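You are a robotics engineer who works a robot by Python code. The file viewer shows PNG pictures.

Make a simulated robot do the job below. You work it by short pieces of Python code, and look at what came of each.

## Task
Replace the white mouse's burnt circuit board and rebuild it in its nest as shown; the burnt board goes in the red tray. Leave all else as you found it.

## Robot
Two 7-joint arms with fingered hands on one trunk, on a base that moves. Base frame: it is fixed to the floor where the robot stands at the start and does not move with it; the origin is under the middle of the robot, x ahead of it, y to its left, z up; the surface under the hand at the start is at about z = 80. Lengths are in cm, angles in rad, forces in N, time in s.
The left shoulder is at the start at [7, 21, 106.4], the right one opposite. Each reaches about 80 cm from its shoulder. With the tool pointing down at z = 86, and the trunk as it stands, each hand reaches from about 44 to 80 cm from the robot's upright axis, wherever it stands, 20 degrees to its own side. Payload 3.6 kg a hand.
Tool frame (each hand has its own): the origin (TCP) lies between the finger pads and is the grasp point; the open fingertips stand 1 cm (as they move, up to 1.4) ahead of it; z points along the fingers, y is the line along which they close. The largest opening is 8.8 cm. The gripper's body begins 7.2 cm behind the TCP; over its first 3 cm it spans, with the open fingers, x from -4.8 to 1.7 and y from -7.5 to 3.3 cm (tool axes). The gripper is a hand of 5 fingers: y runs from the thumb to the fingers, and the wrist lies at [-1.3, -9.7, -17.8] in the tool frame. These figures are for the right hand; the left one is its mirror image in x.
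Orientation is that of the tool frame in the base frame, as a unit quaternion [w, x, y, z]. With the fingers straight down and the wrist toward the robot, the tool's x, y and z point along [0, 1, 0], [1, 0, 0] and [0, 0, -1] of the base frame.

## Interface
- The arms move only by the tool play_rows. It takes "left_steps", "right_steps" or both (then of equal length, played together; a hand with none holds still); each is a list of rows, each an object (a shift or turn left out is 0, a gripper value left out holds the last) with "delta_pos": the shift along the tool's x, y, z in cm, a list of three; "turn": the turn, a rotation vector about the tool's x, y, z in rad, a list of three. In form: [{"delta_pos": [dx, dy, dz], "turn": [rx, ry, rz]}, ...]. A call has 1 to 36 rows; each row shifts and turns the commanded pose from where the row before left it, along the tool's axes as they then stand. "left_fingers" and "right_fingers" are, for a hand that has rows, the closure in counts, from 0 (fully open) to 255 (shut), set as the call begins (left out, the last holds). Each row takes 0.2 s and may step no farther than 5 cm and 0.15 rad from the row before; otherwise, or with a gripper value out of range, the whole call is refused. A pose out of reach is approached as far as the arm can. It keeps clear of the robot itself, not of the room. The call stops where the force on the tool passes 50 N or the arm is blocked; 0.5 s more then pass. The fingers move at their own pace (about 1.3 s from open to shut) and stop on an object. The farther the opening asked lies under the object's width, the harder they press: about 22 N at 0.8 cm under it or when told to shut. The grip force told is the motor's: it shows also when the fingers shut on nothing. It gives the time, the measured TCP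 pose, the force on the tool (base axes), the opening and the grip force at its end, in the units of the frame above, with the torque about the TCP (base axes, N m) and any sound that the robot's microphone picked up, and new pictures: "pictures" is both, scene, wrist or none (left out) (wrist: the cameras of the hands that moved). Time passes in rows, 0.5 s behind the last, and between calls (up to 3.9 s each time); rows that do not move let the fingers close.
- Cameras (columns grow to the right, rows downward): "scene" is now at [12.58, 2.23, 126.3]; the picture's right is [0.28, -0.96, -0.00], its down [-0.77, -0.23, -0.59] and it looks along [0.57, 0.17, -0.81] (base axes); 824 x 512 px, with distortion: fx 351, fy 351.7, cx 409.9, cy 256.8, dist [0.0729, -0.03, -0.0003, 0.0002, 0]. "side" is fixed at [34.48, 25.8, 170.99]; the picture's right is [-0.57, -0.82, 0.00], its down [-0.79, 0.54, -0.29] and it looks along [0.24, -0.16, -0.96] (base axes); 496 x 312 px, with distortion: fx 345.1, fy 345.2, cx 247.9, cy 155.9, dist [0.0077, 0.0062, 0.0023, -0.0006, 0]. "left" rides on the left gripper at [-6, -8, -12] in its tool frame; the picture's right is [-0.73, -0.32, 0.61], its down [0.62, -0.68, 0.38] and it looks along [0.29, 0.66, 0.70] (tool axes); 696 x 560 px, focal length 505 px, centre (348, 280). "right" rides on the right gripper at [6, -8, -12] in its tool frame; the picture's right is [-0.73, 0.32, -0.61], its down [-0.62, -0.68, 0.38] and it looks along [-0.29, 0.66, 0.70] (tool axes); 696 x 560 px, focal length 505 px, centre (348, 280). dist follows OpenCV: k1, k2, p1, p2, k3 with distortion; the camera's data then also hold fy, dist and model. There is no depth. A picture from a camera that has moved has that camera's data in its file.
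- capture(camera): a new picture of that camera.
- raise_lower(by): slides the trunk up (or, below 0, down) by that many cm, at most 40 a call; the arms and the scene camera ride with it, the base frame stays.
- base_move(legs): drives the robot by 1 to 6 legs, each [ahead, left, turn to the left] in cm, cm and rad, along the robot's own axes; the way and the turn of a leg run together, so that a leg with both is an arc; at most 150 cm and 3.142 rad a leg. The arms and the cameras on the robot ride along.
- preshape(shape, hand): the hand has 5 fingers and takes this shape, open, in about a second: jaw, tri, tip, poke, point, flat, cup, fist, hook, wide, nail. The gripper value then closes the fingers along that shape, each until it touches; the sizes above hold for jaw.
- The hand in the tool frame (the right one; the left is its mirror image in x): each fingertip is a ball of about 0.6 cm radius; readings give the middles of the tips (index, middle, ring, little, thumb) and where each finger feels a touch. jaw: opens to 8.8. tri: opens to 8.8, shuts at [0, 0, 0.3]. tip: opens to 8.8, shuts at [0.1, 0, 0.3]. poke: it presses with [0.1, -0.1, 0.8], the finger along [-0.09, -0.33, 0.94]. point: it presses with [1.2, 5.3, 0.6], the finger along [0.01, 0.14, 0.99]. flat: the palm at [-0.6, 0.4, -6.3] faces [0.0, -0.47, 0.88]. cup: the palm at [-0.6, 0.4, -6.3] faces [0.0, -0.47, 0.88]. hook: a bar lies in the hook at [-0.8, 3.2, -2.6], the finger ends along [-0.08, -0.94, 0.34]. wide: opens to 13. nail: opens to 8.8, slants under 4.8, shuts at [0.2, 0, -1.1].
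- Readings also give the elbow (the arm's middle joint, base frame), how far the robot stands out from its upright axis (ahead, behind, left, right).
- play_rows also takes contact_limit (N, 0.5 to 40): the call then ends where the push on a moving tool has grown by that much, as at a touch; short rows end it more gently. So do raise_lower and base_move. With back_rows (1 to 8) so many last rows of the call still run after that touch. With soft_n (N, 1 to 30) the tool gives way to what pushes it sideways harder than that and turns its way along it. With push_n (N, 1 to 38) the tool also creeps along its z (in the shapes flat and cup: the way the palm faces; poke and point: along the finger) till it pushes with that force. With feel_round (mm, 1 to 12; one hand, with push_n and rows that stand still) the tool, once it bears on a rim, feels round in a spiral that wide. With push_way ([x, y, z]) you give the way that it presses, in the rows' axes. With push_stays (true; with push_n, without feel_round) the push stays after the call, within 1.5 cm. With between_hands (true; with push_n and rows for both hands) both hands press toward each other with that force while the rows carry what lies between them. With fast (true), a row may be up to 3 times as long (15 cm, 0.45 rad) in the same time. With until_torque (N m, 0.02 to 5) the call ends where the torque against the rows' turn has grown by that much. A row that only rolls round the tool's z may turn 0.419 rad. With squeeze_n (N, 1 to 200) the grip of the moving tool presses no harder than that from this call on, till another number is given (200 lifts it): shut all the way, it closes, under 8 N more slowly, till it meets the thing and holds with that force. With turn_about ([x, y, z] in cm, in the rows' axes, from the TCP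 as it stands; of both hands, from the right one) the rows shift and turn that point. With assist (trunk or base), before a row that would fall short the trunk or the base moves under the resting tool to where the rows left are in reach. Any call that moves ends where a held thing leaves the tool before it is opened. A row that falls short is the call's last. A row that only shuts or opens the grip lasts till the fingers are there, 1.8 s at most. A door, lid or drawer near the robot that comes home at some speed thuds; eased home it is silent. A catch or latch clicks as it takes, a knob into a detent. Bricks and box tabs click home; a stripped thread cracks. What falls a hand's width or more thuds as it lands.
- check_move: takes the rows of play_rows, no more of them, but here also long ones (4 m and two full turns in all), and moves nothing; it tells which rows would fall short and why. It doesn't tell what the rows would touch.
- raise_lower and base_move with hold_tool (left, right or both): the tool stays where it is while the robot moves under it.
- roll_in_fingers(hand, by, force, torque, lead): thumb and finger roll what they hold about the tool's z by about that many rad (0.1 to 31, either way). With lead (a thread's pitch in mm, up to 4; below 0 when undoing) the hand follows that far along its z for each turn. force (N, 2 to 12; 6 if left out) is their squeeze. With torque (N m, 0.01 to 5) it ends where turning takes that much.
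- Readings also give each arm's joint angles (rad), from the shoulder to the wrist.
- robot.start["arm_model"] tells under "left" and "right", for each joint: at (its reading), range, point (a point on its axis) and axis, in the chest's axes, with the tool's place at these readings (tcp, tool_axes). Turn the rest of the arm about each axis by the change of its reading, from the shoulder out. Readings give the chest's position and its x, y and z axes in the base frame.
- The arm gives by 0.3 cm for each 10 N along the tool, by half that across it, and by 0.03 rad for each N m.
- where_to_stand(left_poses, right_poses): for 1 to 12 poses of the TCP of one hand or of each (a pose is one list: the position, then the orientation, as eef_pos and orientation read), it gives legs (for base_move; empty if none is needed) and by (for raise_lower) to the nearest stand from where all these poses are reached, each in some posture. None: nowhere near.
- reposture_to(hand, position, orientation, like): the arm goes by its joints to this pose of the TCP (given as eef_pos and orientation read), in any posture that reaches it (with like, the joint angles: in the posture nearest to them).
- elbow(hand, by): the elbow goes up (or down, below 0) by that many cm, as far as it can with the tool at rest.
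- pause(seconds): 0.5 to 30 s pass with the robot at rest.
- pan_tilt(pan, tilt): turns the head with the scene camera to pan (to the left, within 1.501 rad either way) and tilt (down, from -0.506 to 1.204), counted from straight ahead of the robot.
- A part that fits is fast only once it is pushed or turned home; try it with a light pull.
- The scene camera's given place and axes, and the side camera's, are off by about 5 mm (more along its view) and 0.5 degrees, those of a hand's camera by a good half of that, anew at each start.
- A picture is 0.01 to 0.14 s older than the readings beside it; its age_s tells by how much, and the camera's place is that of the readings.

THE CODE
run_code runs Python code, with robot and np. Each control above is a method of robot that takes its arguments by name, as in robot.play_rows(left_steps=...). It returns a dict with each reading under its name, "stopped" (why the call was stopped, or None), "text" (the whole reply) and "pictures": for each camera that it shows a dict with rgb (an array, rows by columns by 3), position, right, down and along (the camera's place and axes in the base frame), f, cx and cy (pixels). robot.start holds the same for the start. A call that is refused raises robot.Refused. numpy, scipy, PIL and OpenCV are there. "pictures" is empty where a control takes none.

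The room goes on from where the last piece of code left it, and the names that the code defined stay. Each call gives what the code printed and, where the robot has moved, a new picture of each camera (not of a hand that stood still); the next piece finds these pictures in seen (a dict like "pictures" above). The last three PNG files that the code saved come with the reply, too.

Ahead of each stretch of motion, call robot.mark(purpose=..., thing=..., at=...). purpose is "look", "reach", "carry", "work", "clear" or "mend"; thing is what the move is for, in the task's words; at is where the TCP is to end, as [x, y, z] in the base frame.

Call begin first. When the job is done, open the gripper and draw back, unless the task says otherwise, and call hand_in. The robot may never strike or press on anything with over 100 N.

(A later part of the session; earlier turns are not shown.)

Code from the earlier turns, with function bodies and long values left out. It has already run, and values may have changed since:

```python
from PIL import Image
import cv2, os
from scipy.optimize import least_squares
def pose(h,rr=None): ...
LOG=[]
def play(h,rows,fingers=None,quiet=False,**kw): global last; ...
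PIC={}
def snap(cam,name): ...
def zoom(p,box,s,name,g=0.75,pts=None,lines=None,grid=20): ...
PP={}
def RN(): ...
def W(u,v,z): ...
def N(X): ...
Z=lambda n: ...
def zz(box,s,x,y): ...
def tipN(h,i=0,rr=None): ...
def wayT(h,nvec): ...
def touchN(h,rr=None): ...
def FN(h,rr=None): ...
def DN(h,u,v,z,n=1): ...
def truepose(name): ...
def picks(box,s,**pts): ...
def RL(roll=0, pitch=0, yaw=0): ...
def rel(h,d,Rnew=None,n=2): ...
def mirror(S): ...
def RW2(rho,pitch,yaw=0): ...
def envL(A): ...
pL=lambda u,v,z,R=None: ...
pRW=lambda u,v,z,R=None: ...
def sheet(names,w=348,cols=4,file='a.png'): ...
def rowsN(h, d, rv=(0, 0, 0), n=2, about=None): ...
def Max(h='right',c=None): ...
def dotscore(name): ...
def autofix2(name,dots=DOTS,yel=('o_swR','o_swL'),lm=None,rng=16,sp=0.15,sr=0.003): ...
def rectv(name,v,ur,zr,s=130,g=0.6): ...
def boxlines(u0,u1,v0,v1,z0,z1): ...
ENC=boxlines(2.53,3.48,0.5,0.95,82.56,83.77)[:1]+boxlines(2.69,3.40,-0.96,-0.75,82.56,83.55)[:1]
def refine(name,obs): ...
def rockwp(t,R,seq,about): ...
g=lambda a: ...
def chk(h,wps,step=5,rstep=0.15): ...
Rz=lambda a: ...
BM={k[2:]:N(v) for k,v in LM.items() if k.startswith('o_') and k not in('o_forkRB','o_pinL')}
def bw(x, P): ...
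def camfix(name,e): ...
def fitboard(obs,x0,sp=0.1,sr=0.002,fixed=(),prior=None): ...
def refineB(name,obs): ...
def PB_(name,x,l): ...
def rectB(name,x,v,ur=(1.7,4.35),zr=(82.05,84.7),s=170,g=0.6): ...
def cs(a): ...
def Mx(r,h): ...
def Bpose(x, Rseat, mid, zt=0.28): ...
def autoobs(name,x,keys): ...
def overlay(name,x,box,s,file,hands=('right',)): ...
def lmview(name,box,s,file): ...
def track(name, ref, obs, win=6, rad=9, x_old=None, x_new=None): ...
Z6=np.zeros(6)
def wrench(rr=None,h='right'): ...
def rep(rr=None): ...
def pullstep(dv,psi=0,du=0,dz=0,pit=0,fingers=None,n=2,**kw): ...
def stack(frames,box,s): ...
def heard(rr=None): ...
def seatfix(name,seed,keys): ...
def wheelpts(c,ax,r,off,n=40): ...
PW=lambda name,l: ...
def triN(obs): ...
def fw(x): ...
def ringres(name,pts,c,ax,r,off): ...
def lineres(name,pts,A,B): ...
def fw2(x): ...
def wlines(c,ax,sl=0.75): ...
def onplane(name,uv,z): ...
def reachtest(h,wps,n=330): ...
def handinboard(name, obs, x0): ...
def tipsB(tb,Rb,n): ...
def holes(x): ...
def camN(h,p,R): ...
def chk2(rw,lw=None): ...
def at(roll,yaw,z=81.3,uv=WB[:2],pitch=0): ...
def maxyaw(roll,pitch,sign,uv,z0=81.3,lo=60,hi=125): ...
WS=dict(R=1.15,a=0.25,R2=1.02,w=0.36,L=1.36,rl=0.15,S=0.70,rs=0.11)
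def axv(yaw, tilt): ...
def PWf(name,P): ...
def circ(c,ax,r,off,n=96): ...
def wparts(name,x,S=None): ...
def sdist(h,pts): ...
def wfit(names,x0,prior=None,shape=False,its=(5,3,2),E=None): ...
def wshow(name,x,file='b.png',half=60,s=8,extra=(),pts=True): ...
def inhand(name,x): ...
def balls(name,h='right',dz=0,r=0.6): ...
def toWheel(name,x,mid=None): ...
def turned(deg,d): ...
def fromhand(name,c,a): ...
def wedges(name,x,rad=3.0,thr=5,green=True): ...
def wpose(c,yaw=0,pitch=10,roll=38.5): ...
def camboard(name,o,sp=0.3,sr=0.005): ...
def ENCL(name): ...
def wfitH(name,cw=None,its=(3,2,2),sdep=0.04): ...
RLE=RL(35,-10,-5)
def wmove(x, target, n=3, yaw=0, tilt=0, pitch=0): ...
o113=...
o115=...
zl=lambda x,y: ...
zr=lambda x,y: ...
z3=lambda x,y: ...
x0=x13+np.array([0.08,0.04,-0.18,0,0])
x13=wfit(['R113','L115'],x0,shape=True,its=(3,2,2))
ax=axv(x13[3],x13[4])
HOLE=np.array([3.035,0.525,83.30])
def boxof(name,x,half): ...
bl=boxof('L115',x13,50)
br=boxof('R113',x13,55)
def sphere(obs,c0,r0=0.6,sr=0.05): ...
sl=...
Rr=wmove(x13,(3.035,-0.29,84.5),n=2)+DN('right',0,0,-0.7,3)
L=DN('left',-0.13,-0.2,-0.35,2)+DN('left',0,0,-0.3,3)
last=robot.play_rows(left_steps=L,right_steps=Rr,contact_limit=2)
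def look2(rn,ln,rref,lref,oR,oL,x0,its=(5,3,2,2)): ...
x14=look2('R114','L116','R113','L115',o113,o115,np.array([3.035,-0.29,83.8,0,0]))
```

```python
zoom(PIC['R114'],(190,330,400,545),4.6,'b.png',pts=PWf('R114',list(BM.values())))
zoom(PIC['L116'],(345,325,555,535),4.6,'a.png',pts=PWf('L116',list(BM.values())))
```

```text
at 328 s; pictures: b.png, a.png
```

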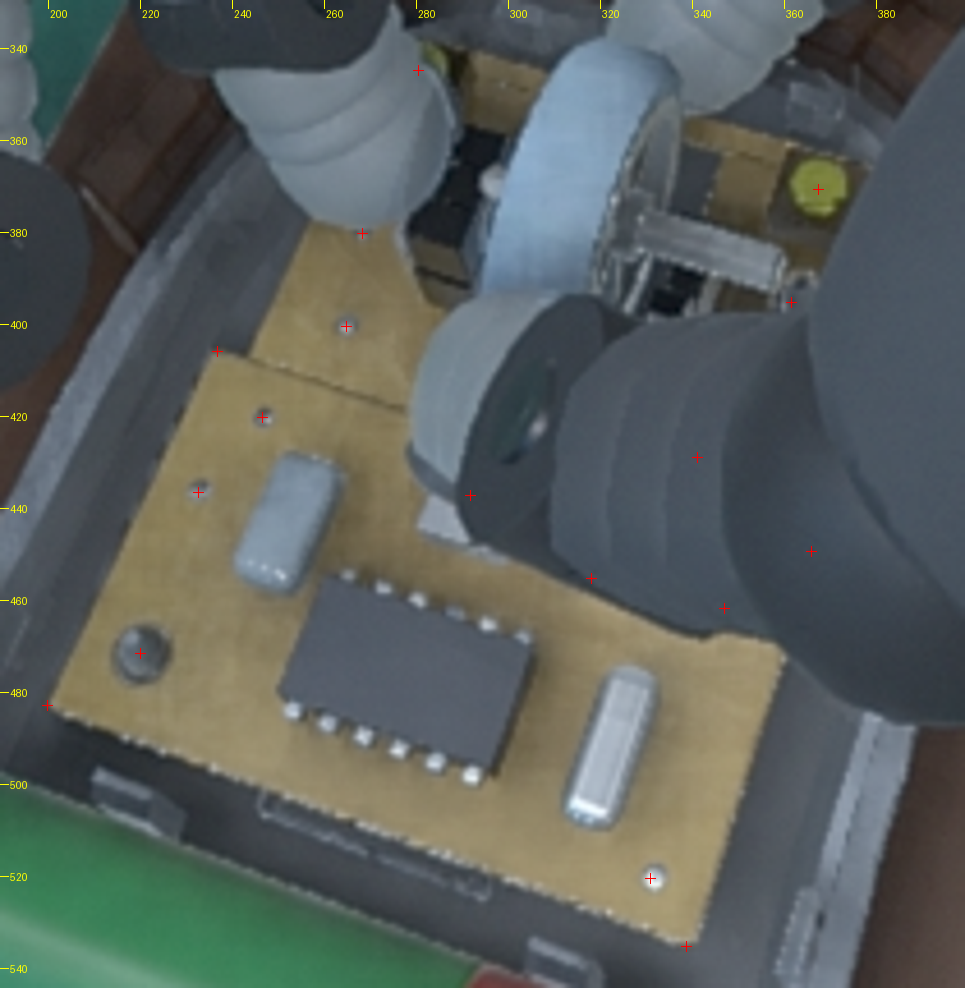

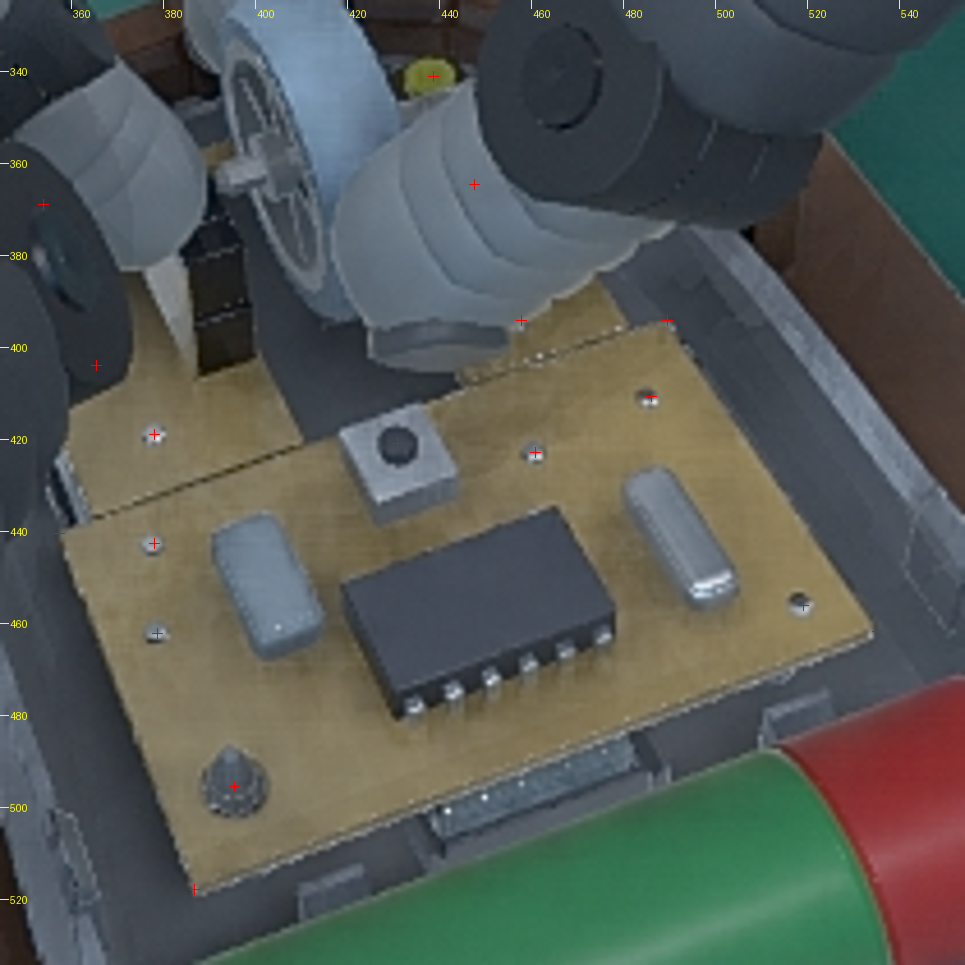

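```python
o114=picks((190,330),4.6,swR=(818,186),l1=(345,326),l2=(263,416),l3=(199,489),s3=(653,877),stL=(216,350),RL=(49,708),RR=(692,948))
o116=picks((345,325),4.6,swR=(431,77),l1=(154,435),l2=(153,544),l3=(156,633),dpi=(398,444),s2=(534,453),s4=(648,398),s3=(800,604),stL=(61,533),stR=(668,320),RL=(195,893),RR=(872,631))
camboard('R114',o114);camboard('L116',o116)
t,R=truepose('L115');TLr=R.T@(W(*sl[:3])-t);print('real left tip in tool',TLr)
t,R=truepose('L116');print('left tip',N(t+R@TLr))
def rep2(rn,ln,x0,its=(3,2,2),show=True):
    x=wfit([rn,ln],x0,its=its);ax=axv(x[3],x[4])
    print(' tip-hole',(x[:3]+WS['S']*ax-HOLE).round(2),'at fork',(x[:3]+ax*(-0.85-x[1])/ax[1]).round(2),'inhand',inhand(rn,x))
    if show: wshow(ln,x,'a.png',half=55,s=8.5,extra=ENCL(ln),pts=False);wshow(rn,x,'b.png',half=55,s=8.5,extra=ENCL(rn),pts=False)
    return x
x14=rep2('R114','L116',x14,show=False)
```

```text
R114 [0.12 0.03 0.03] [ 0.13 -0.18 -0.17] {'swR': [0.3, -0.1], 'l1': [0.3, -0.2], 'l2': [-0.1, 0.2], 'l3': [-0.1, 0.6], 's3': [0.2, 0.1], 'stL': [0.1, 0.2], 'RL': [-0.2, -0.3], 'RR': [-0.4, -0.5]}
L116 [0.23 0.07 0.01] [ 0.31 -0.27 -0.38] {'swR': [0.2, 0.1], 'l1': [-0.1, -0.1], 'l2': [0.1, -0.0], 'l3': [0.3, 0.1], 'dpi': [-0.4, 0.1], 's2': [-0.2, -0.2], 's4': [0.3, -0.2], 's3': [0.1, 0.2], 'stL': [-0.2, 0.1], 'stR': [-0.8, 0.2], 'RL': [-0.1, -0.9], 'RR': [0.4, -0.0]}
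real left tip in tool [-0.37  0.09  0.1 ]
left tip [ 2.86  1.24 84.48]
wheel [ 3.06 -0.23 83.89 -0.21  0.5 ] sd [0.01 0.   0.01 0.23 0.16] rms px 0.33 {'R114': {'t': 43, 'l': 51, 's': 9}, 'L116': {'t': 61, 'l': 10, 's': 13}}
 tip-hole [ 0.03 -0.03  0.59] at fork [ 3.06 -0.85 83.88] inhand (array([ 0.18, -0.02,  0.64]), array([0.78, 0.  , 0.63]))
at 328 s; pictures: none, as the robot has not moved
```

```python
robot.mark(purpose='work',thing='new circuit board (steady it for the wheel)',at=[float(x) for x in pL(3.02,1.2,84.2,RLE)])
r=play('left',DN('left',0.17,-0.03,-0.06,1)+DN('left',0,-0.08,-0.4,3),contact_limit=2,quiet=True);print(r['stopped'],FN('left',r).round(1),tipN('left'),touchN('left'))
r=play('left',Z(5),push_n=8,push_way=wayT('left',(0,-0.3,-0.95)),push_stays=True,quiet=True);print(r['stopped'],FN('left',r).round(1),tipN('left'),touchN('left'))
def track2(name,ref,obs,win=5,rad=10,thr=0.6):
    # common shift first, then each point near it; uses the blue-minus-red channel (grey solder on a yellow board)
    f=lambda n:(lambda a:(a[...,2]-a[...,0])/(a.sum(2)+30)*300)(PIC[n]['rgb'].astype(np.float32))
    g0,g1=f(ref),f(name);M={};G={}
    for k,uv in obs.items():
        G[k]=np.array(uv)+PWf(name,[BM[k]])[0]-PWf(ref,[BM[k]])[0]
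        T=cv2.getRectSubPix(g0,(2*win+1,2*win+1),(float(uv[0]),float(uv[1])));S=cv2.getRectSubPix(g1,(2*(win+rad)+1,2*(win+rad)+1),(float(G[k][0]),float(G[k][1])))
        M[k]=cv2.matchTemplate(cv2.resize(S,None,fx=4,fy=4,interpolation=cv2.INTER_CUBIC),cv2.resize(T,None,fx=4,fy=4,interpolation=cv2.INTER_CUBIC),cv2.TM_CCOEFF_NORMED)
    tot=sum(np.clip(m,0,1)**2 for m in M.values());cy,cx=np.unravel_index(np.argmax(tot),tot.shape);out={}
    for k,m in M.items():
        y0,x0=max(cy-8,0),max(cx-8,0);sub=m[y0:cy+9,x0:cx+9];iy,ix=np.unravel_index(np.argmax(sub),sub.shape)
        if sub[iy,ix]>thr and 0<iy<sub.shape[0]-1 and 0<ix<sub.shape[1]-1: out[k]=G[k]+np.array([x0+ix,y0+iy])/4-rad
    return out
def look2(rn,ln,x0,its=(5,3,2,2),rref='R114',lref='L116',oR=None,oL=None):
    snap('right',rn);snap('left',ln)
    for n,ref,o in((rn,rref,oR or o114),(ln,lref,oL or o116)):
        PP[n]=PP[ref].copy();camboard(n,track2(n,ref,o))
    return rep2(rn,ln,x0,its)
x15=look2('R115','L117',x14)
t,R=truepose('L117');print('left tip',N(t+R@TLr))
```

```text
stopped in row 4 (left hand): the force on the tool changed by as much as was asked; the commanded pose now lies on the row's line, as far along as the tool got [-0.6 -0.4 -0.9] [ 3.1   1.35 84.24] []
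None [0.4 1.4 6.5] [ 3.18  1.45 84.27] [(0, [3.58, 1.07, 83.69], [0.4, -0.38, -0.58])]
R115 [ 0.13 -0.   -0.02] [0.14 0.29 0.46] {'swR': [1.1, 0.1], 'l1': [-0.1, -0.4], 'l2': [-0.1, 0.4], 'l3': [-0.2, 0.6], 's3': [0.1, -1.1], 'stL': [-0.1, 0.6], 'RL': [-0.0, -0.5]}
L117 [ 0.22  0.07 -0.05] [0.31 0.56 0.47] {'swR': [-0.2, 0.0], 'l1': [0.1, -0.3], 'l2': [-0.1, 0.2], 'l3': [0.5, 0.0], 'dpi': [-0.3, 0.1], 's2': [-0.2, -0.3], 's4': [0.3, -0.0], 's3': [0.1, 0.1], 'stL': [-0.1, 0.2], 'stR': [-1.1, 0.1], 'RL': [0.0, -0.7], 'RR': [0.6, 0.0]}
wheel [ 2.97 -0.12 83.92  1.08  0.68] sd [0.   0.   0.01 0.19 0.18] rms px 0.37 {'R115': {'t': 49, 'l': 51, 's': 9}, 'L117': {'t': 65, 'l': 11, 's': 12}}
 tip-hole [-0.08  0.08  0.63] at fork [ 2.98 -0.85 83.91] inhand (array([ 0.16, -0.03,  0.68]), array([ 0.78, -0.01,  0.62]))
left tip [ 3.08  1.3  84.27]
at 330 s; pictures: scene, side, a.png, b.png
```

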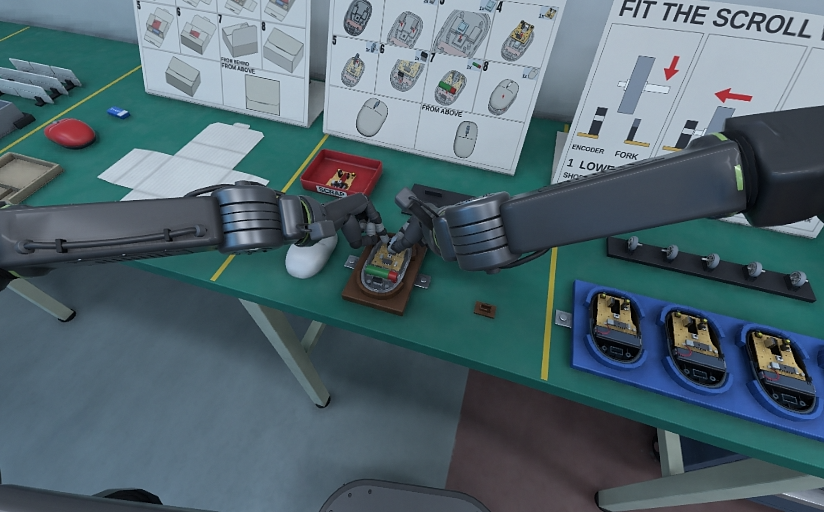

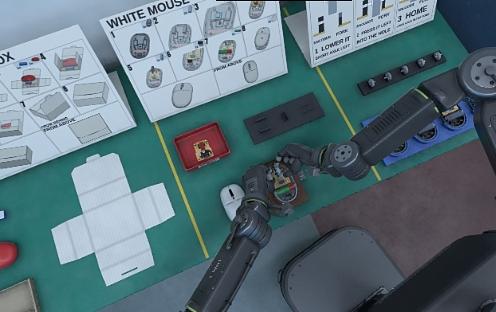

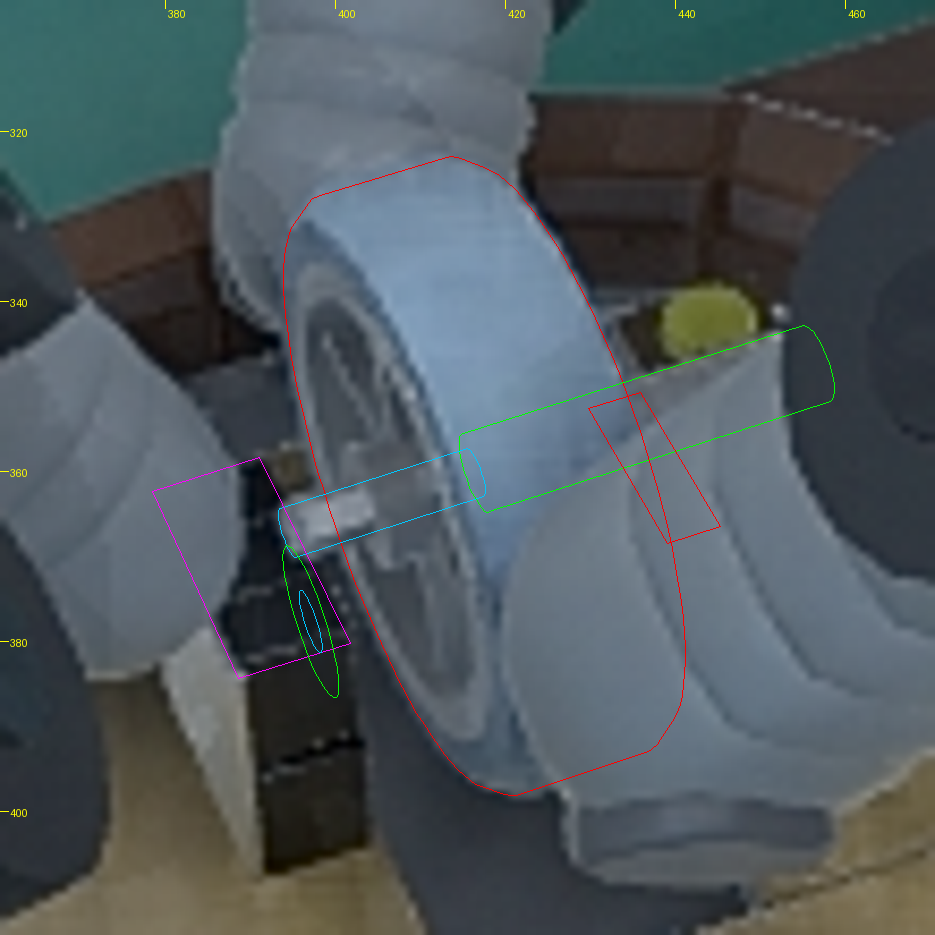

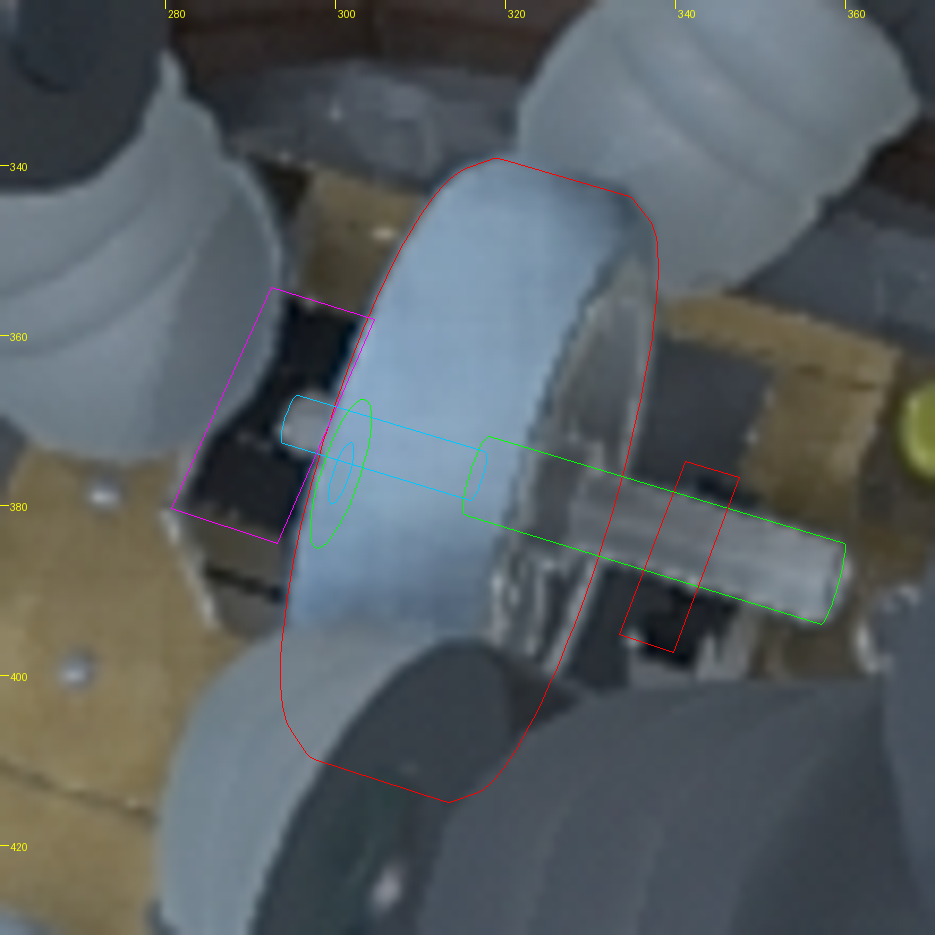

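```python
camboard.__defaults__=(0.3,0.012)
robot.mark(purpose='carry',thing='wheel',at=[float(x) for x in pose('right')[0]+RN()@np.array([0.065,-0.18,-0.6])])
rows=wmove(x15,(3.035,-0.30,83.88),n=2,tilt=0.3)+DN('right',0,0,-0.5,4)
r=play('right',rows,contact_limit=2,quiet=True);rep()
x16=look2('R116','L118',np.array([3.035,-0.3,83.4,0,0]))
```

```text
F [-0.8 -0.6  0.4] Mmid [ 2.8  1.4 -3.2] gap 1.95 grip 4.0 I [ 4.64 -0.34 83.27] T [ 1.49 -0.4  83.92] | touch [(0, [-0.43, 0.03, -0.05]), (4, [0.56, 0.13, -0.16])] | L [1.7 3.1 6.5] [] None
R116 [0.05 0.12 0.04] [-0.   -0.1   0.37] {'l1': [0.0, -0.8], 'l2': [-0.1, 0.1], 'l3': [0.0, 0.6], 'stL': [0.0, 0.0], 'RL': [0.0, -0.2]}
L118 [ 0.23  0.05 -0.11] [0.36 0.39 0.42] {'l1': [-0.1, 0.1], 'l2': [-0.0, -0.1], 'l3': [0.5, 0.4], 'dpi': [-0.6, -0.1], 's2': [-0.3, 0.2], 's4': [0.3, -0.3], 's3': [0.0, 0.3], 'stL': [0.1, -0.0], 'stR': [-0.9, -0.1], 'RL': [0.0, -0.9], 'RR': [0.5, 0.1]}
wheel [ 2.96 -0.23 83.41 -0.5   0.4 ] sd [0.   0.   0.01 0.19 0.15] rms px 0.48 {'R116': {'t': 50, 'l': 49, 's': 9}, 'L118': {'t': 64, 'l': 17, 's': 5}}
 tip-hole [-0.07 -0.02  0.12] at fork [ 2.95 -0.85 83.41] inhand (array([ 0.22, -0.16,  0.56]), array([ 0.78, -0.  ,  0.62]))
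at 332 s; pictures: scene, right, side, a.png, b.png
```

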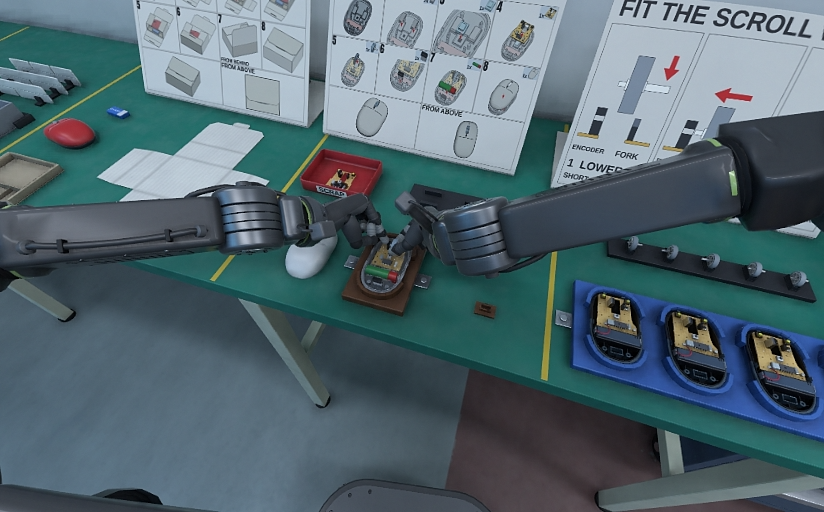

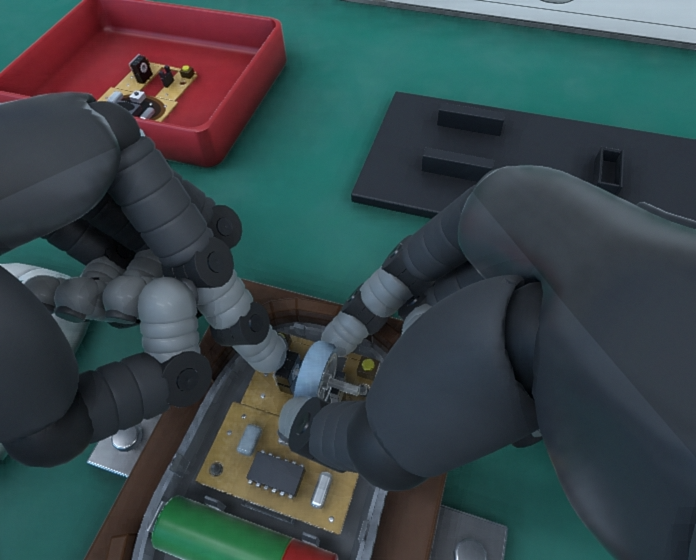

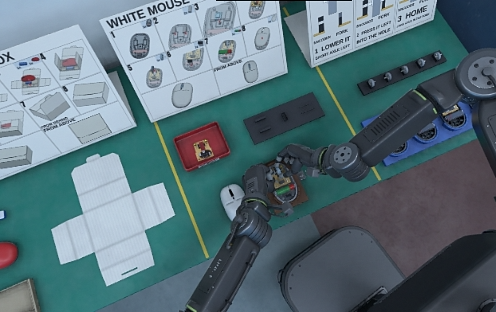

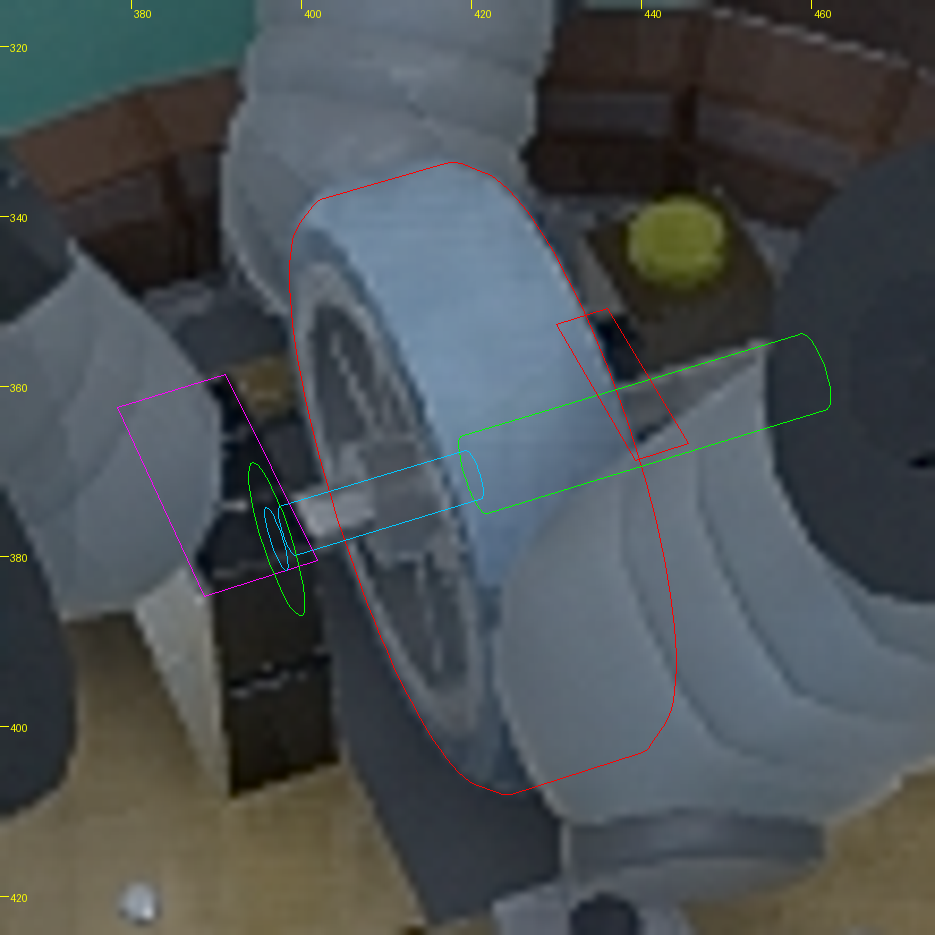

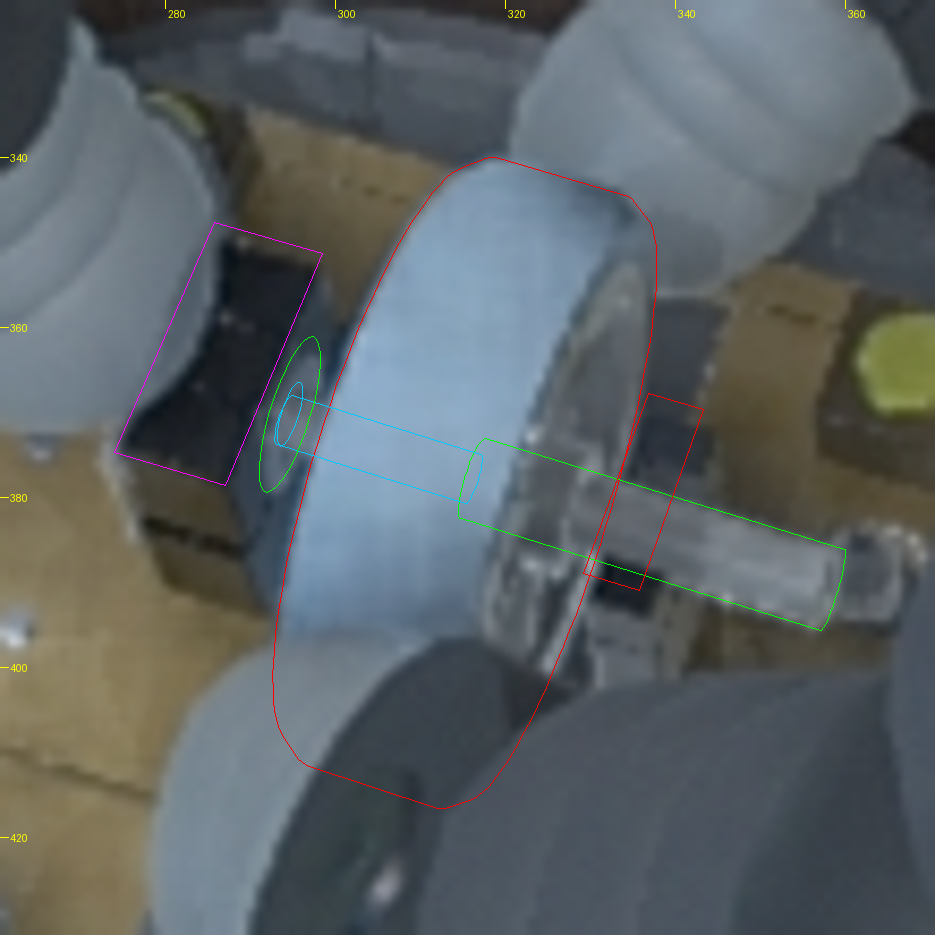

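```python
zoom(PIC['R116'],(190,330,400,545),4.6,'b.png')
zoom(PIC['L118'],(345,325,555,535),4.6,'a.png')
```

```text
at 332 s; pictures: b.png, a.png
```

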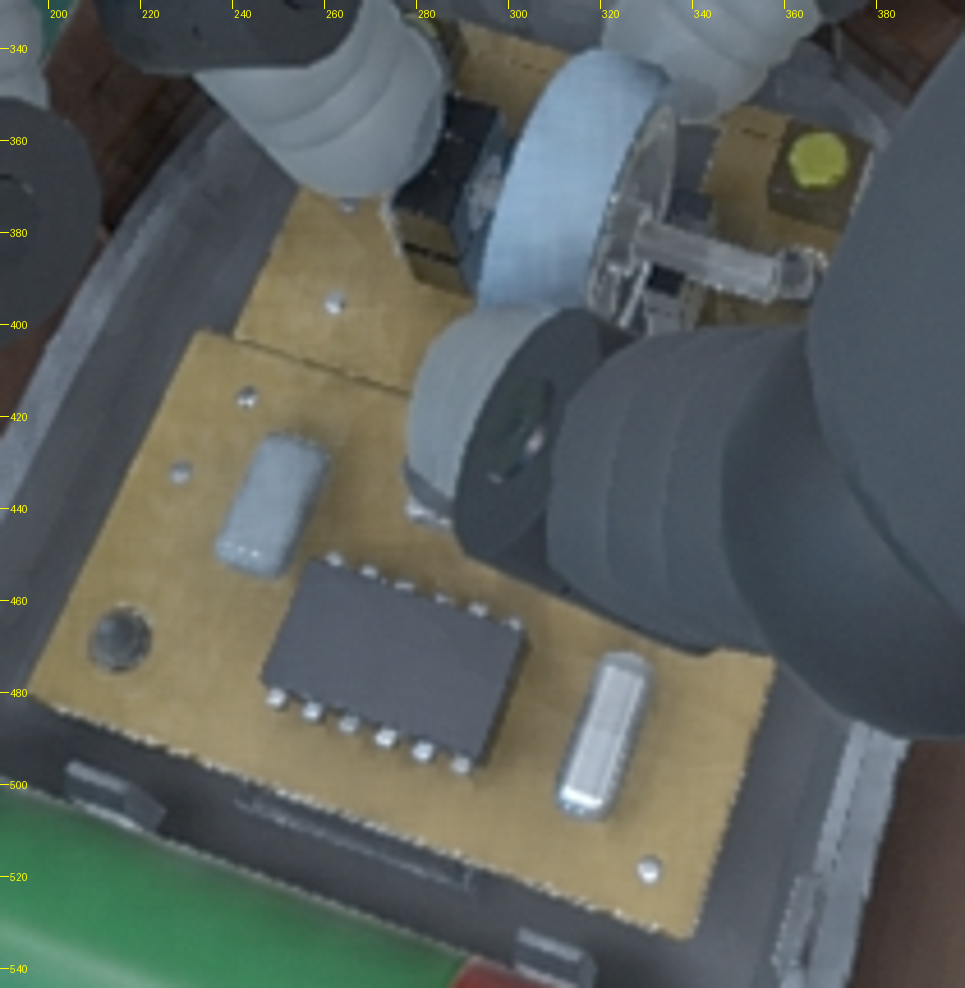

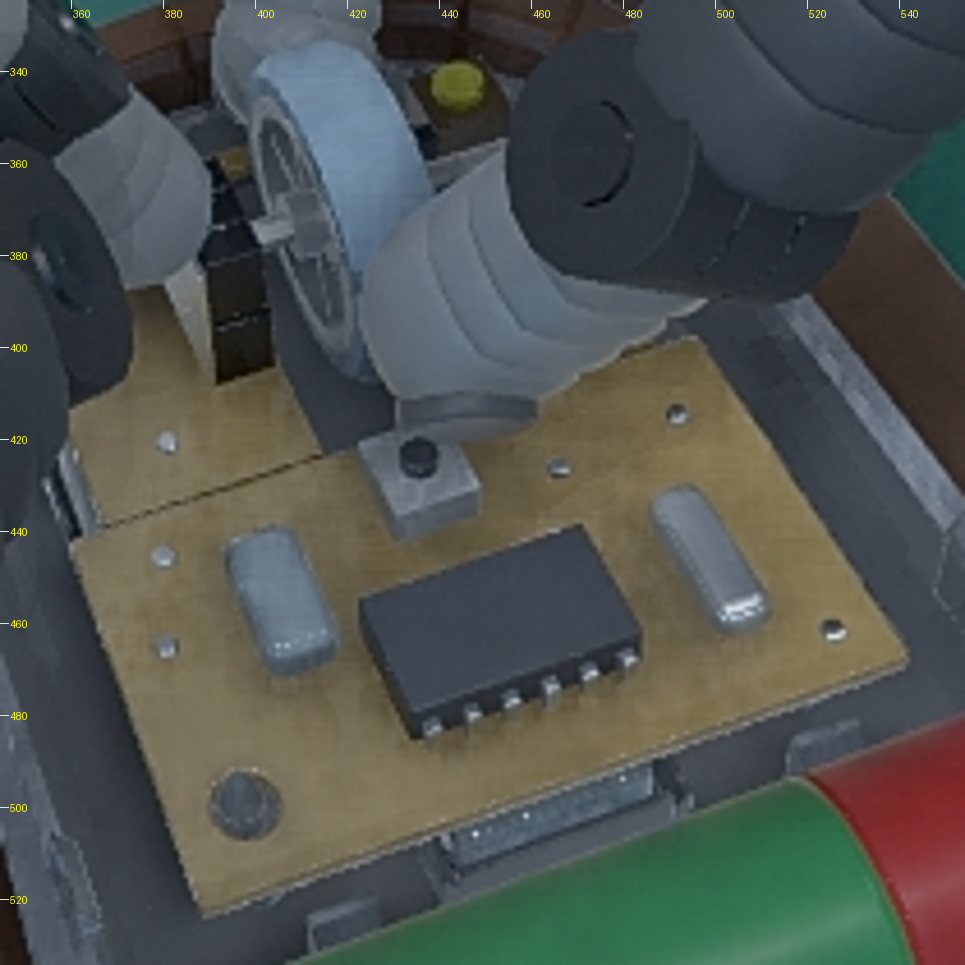

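```python
ims=[]
for n in('L116','L117','L118'):
    uv=PWf(n,[BM['hL']])[0];zoom(PIC[n],(int(uv[0])-25,int(uv[1])-25,int(uv[0])+45,int(uv[1])+45),4.7,'t.png',grid=0,g=0.6);ims.append(Image.open('t.png').copy())
for n in('R114','R115','R116'):
    uv=PWf(n,[BM['hL']])[0];zoom(PIC[n],(int(uv[0])-30,int(uv[1])-25,int(uv[0])+40,int(uv[1])+45),4.7,'t.png',grid=0,g=0.6);ims.append(Image.open('t.png').copy())
w=ims[0].width;M=Image.new('RGB',(3*w,2*w))
for i,im in enumerate(ims): M.paste(im,((i%3)*w,(i//3)*w))
M.save('a.png')
o116R=picks((190,330),4.6,swR=(819,159),l1=(334,302),l2=(246,398),l3=(180,472),s3=(649,870),stL=(196,330),RL=(27,693),RR=(690,941))
o118=picks((345,325),4.6,swR=(458,84),l1=(166,441),l2=(163,556),l3=(166,647),dpi=(419,456),s2=(559,467),s4=(677,413),s3=(833,629),stL=(69,543),stR=(695,335),RL=(203,916),RR=(909,657))
camboard('R116',o116R);camboard('L118',o118)
x16=rep2('R116','L118',x16,show=False)
```

```text
R116 [ 0.12 -0.03  0.02] [0.4  0.17 0.69] {'swR': [0.1, 0.0], 'l1': [-0.3, 0.1], 'l2': [0.1, -0.2], 'l3': [0.1, 0.4], 's3': [0.3, -0.1], 'stL': [0.7, -0.2], 'RL': [-0.5, 0.4], 'RR': [-0.4, -0.2]}
L118 [ 0.18  0.17 -0.09] [-0.02  0.16  0.49] {'swR': [-0.2, -0.4], 'l1': [0.1, 0.4], 'l2': [0.4, -0.2], 'l3': [0.3, 0.1], 'dpi': [-0.5, 0.1], 's2': [-0.3, 0.1], 's4': [0.2, -0.0], 's3': [0.1, 0.1], 'stL': [-0.1, -0.0], 'stR': [-0.2, -0.0], 'RL': [-0.1, -0.8], 'RR': [0.1, 0.1]}
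wheel [ 2.99 -0.23 83.4  -0.35 -0.09] sd [0.   0.   0.01 0.19 0.13] rms px 0.32 {'R116': {'t': 49, 'l': 49, 's': 9}, 'L118': {'t': 62, 'l': 16, 's': 4}}
 tip-hole [-0.04 -0.02  0.1 ] at fork [ 2.98 -0.85 83.4 ] inhand (array([ 0.18, -0.12,  0.62]), array([0.78, 0.  , 0.63]))
at 332 s; pictures: t.png, a.png
```

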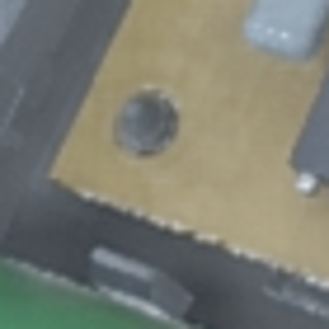

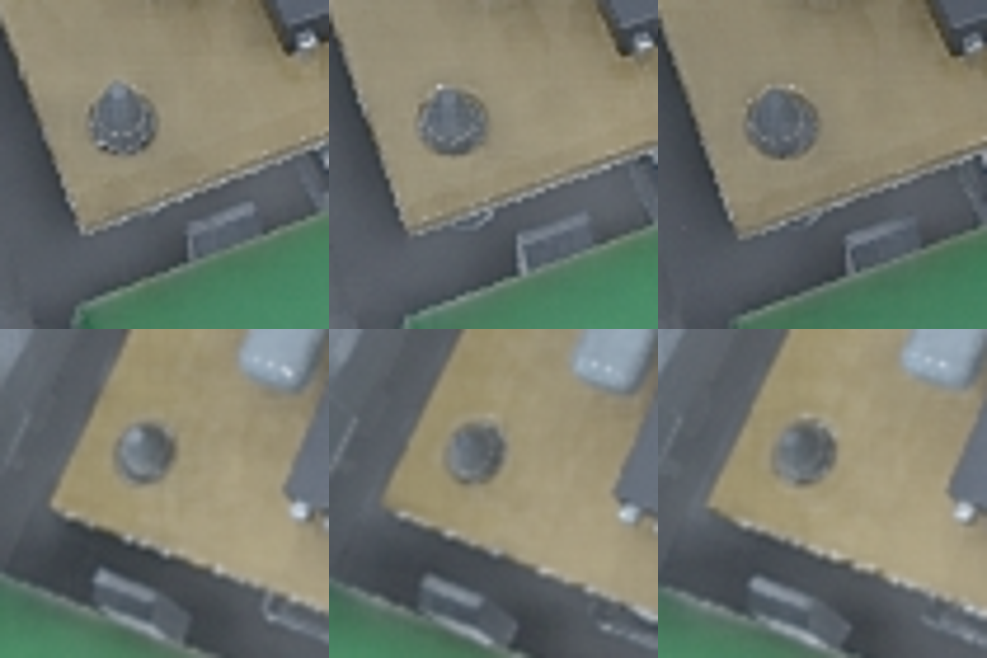

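```python
robot.mark(purpose='work',thing='wheel',at=[float(x) for x in pose('right')[0]+RN()@np.array([0.05,0.26,-0.1])])
rows=DN('right',0.05,-0.02,-0.11,2)+Z(1)+DN('right',0,0.42,0,6)
r=play('right',rows,contact_limit=4,quiet=True);rep()
x17=look2('R117','L119',np.array([3.035,-0.1,83.3,0,0]),rref='R116',lref='L118',oR=o116R,oL=o118)
```

```text
F [ 0.7 -1.   1.1] Mmid [ 0.3 -2.   2. ] gap 1.94 grip 3.6 I [ 4.65 -0.17 83.27] T [ 1.51 -0.22 83.92] | touch [(0, [-0.47, 0.05, -0.09]), (4, [0.42, -0.01, -0.14])] | L [-0.9  3.2  5.8] [] None
R117 [ 0.31 -0.08  0.05] [0.44 0.72 1.02] {'swR': [0.7, 0.1], 'l1': [-0.4, 0.2], 'l2': [-0.0, -0.1], 'l3': [0.0, 0.2], 's3': [0.3, -0.3], 'stL': [0.6, -0.4], 'RL': [-0.3, 0.9], 'RR': [-0.4, -0.3]}
L119 [ 0.25  0.3  -0.01] [-0.25  0.71  1.  ] {'swR': [-0.3, -0.8], 'l1': [-0.1, 0.4], 'l2': [0.2, 0.1], 'l3': [0.3, -0.0], 's2': [-0.4, 0.0], 's4': [0.1, -0.1], 's3': [-0.3, 0.0], 'stL': [-0.2, 0.0], 'stR': [0.2, 0.1], 'RL': [0.1, -0.7], 'RR': [0.2, 0.4]}
wheel [ 3.03 -0.1  83.3   0.91 -0.31] sd [0.   0.   0.01 0.2  0.13] rms px 0.23 {'R117': {'t': 55, 'l': 51, 's': 2}, 'L119': {'t': 60, 'l': 14, 's': 4}}
 tip-hole [-0.01  0.11 -0.  ] at fork [ 3.05 -0.85 83.3 ] inhand (array([ 0.16, -0.14,  0.57]), array([ 0.77, -0.01,  0.64]))
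at 334 s; pictures: scene, side, a.png, b.png
```

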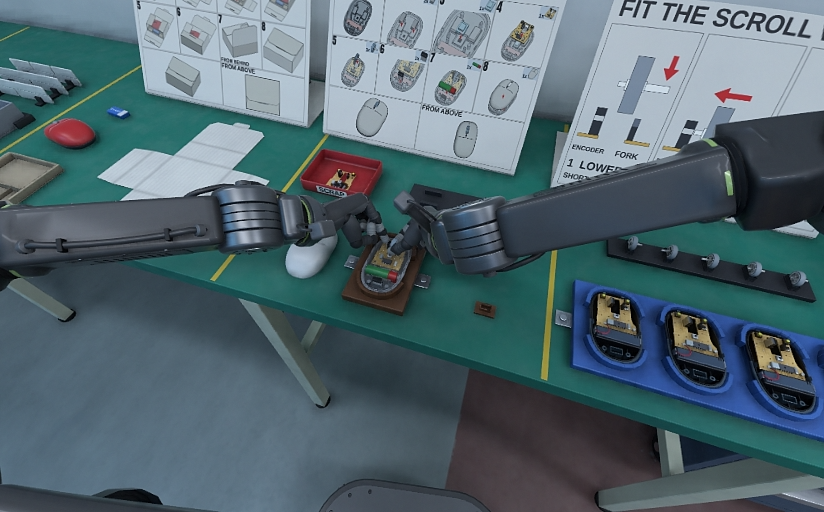

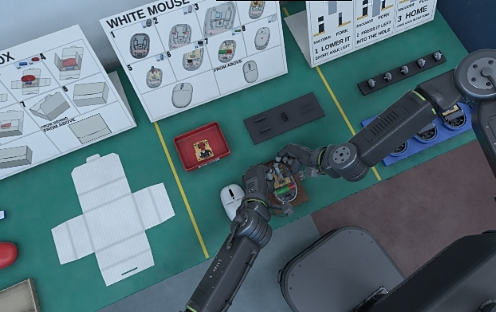

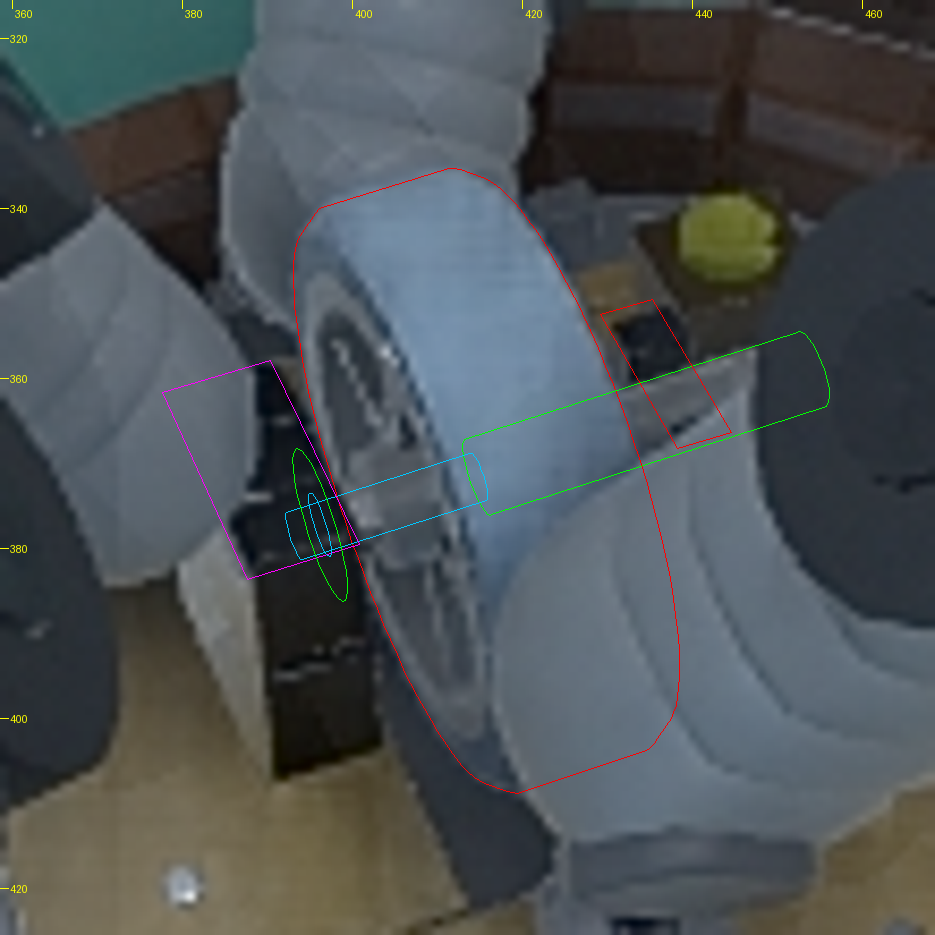

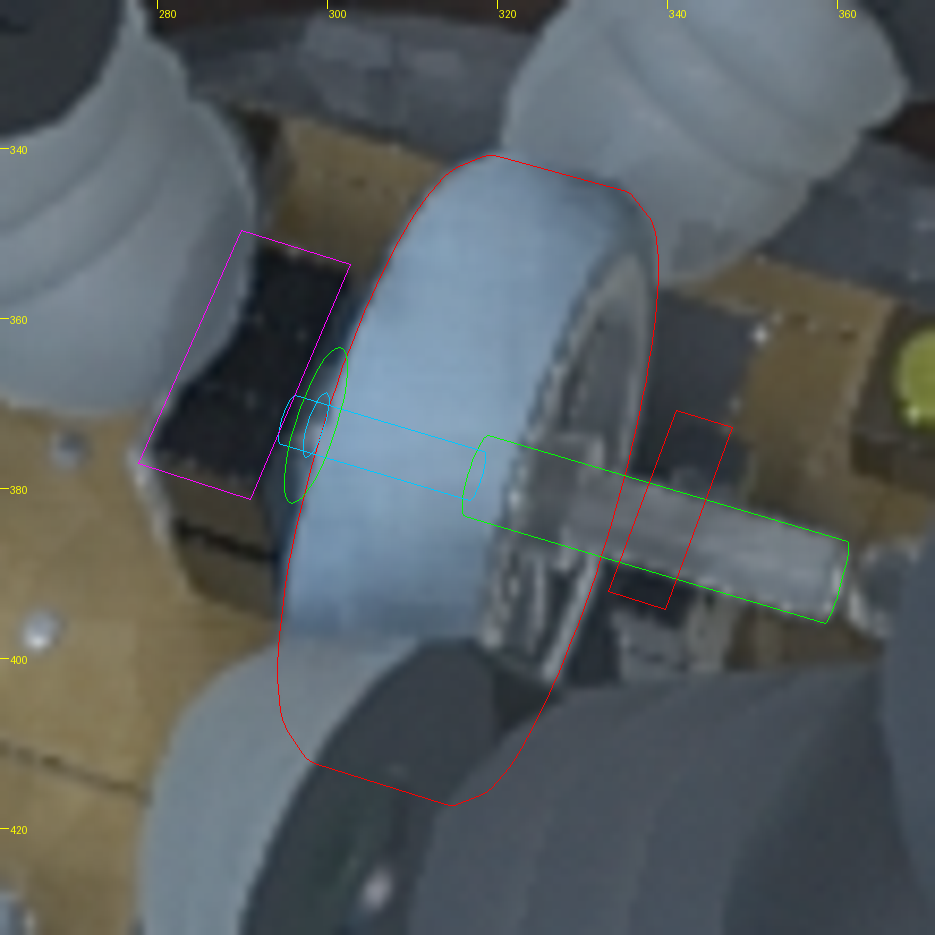

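```python
r=play('right',DN('right',0,0.6,0,8),squeeze_n=8,contact_limit=6,quiet=True);rep()
x18=look2('R118','L120',x17+np.array([0,0.1,0,0,0]),rref='R116',lref='L118',oR=o116R,oL=o118)
```

```text
F [ 0.7 -3.6  1. ] Mmid [-2.7 -3.6  1. ] gap 1.85 grip 8.4 I [ 4.57  0.01 83.35] T [ 1.69 -0.01 83.89] | touch [(0, [-0.11, 0.07, -0.32]), (4, [0.36, -0.01, -0.14])] | L [-1.5  5.3  8.3] [] stopped in row 8 (right hand): the force on the tool changed by as much as was asked; the commanded pose now lies on the row's line, as far along as the tool got
R118 [ 0.02  0.03 -0.06] [-0.06  0.26  1.69] {'l1': [-0.4, 0.1], 'l2': [-0.0, -0.2], 'l3': [0.2, 0.1], 's3': [0.5, 0.1], 'stL': [0.6, -0.5], 'RL': [-0.2, 0.4], 'RR': [-0.5, -0.2]}
L120 [0.46 0.49 0.03] [-0.83  1.09  0.88] {'l1': [-0.0, 0.0], 'l2': [0.3, -0.1], 'l3': [0.2, -0.0], 's2': [-0.4, -0.3], 's4': [0.1, 0.0], 's3': [0.1, 0.1], 'stL': [-0.1, 0.2], 'stR': [-0.2, -0.2], 'RR': [-0.0, 0.2]}
wheel [ 3.03 -0.06 83.32  1.12 -0.52] sd [0.01 0.   0.01 0.22 0.16] rms px 0.38 {'R118': {'t': 46, 'l': 51, 's': 1}, 'L120': {'t': 63, 'l': 9, 's': 2}}
 tip-hole [-0.02  0.15  0.02] at fork [ 3.04 -0.85 83.33] inhand (array([-0.05, -0.06,  0.47]), array([ 0.78, -0.01,  0.63]))
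at 336 s; pictures: scene, side, a.png, b.png
```

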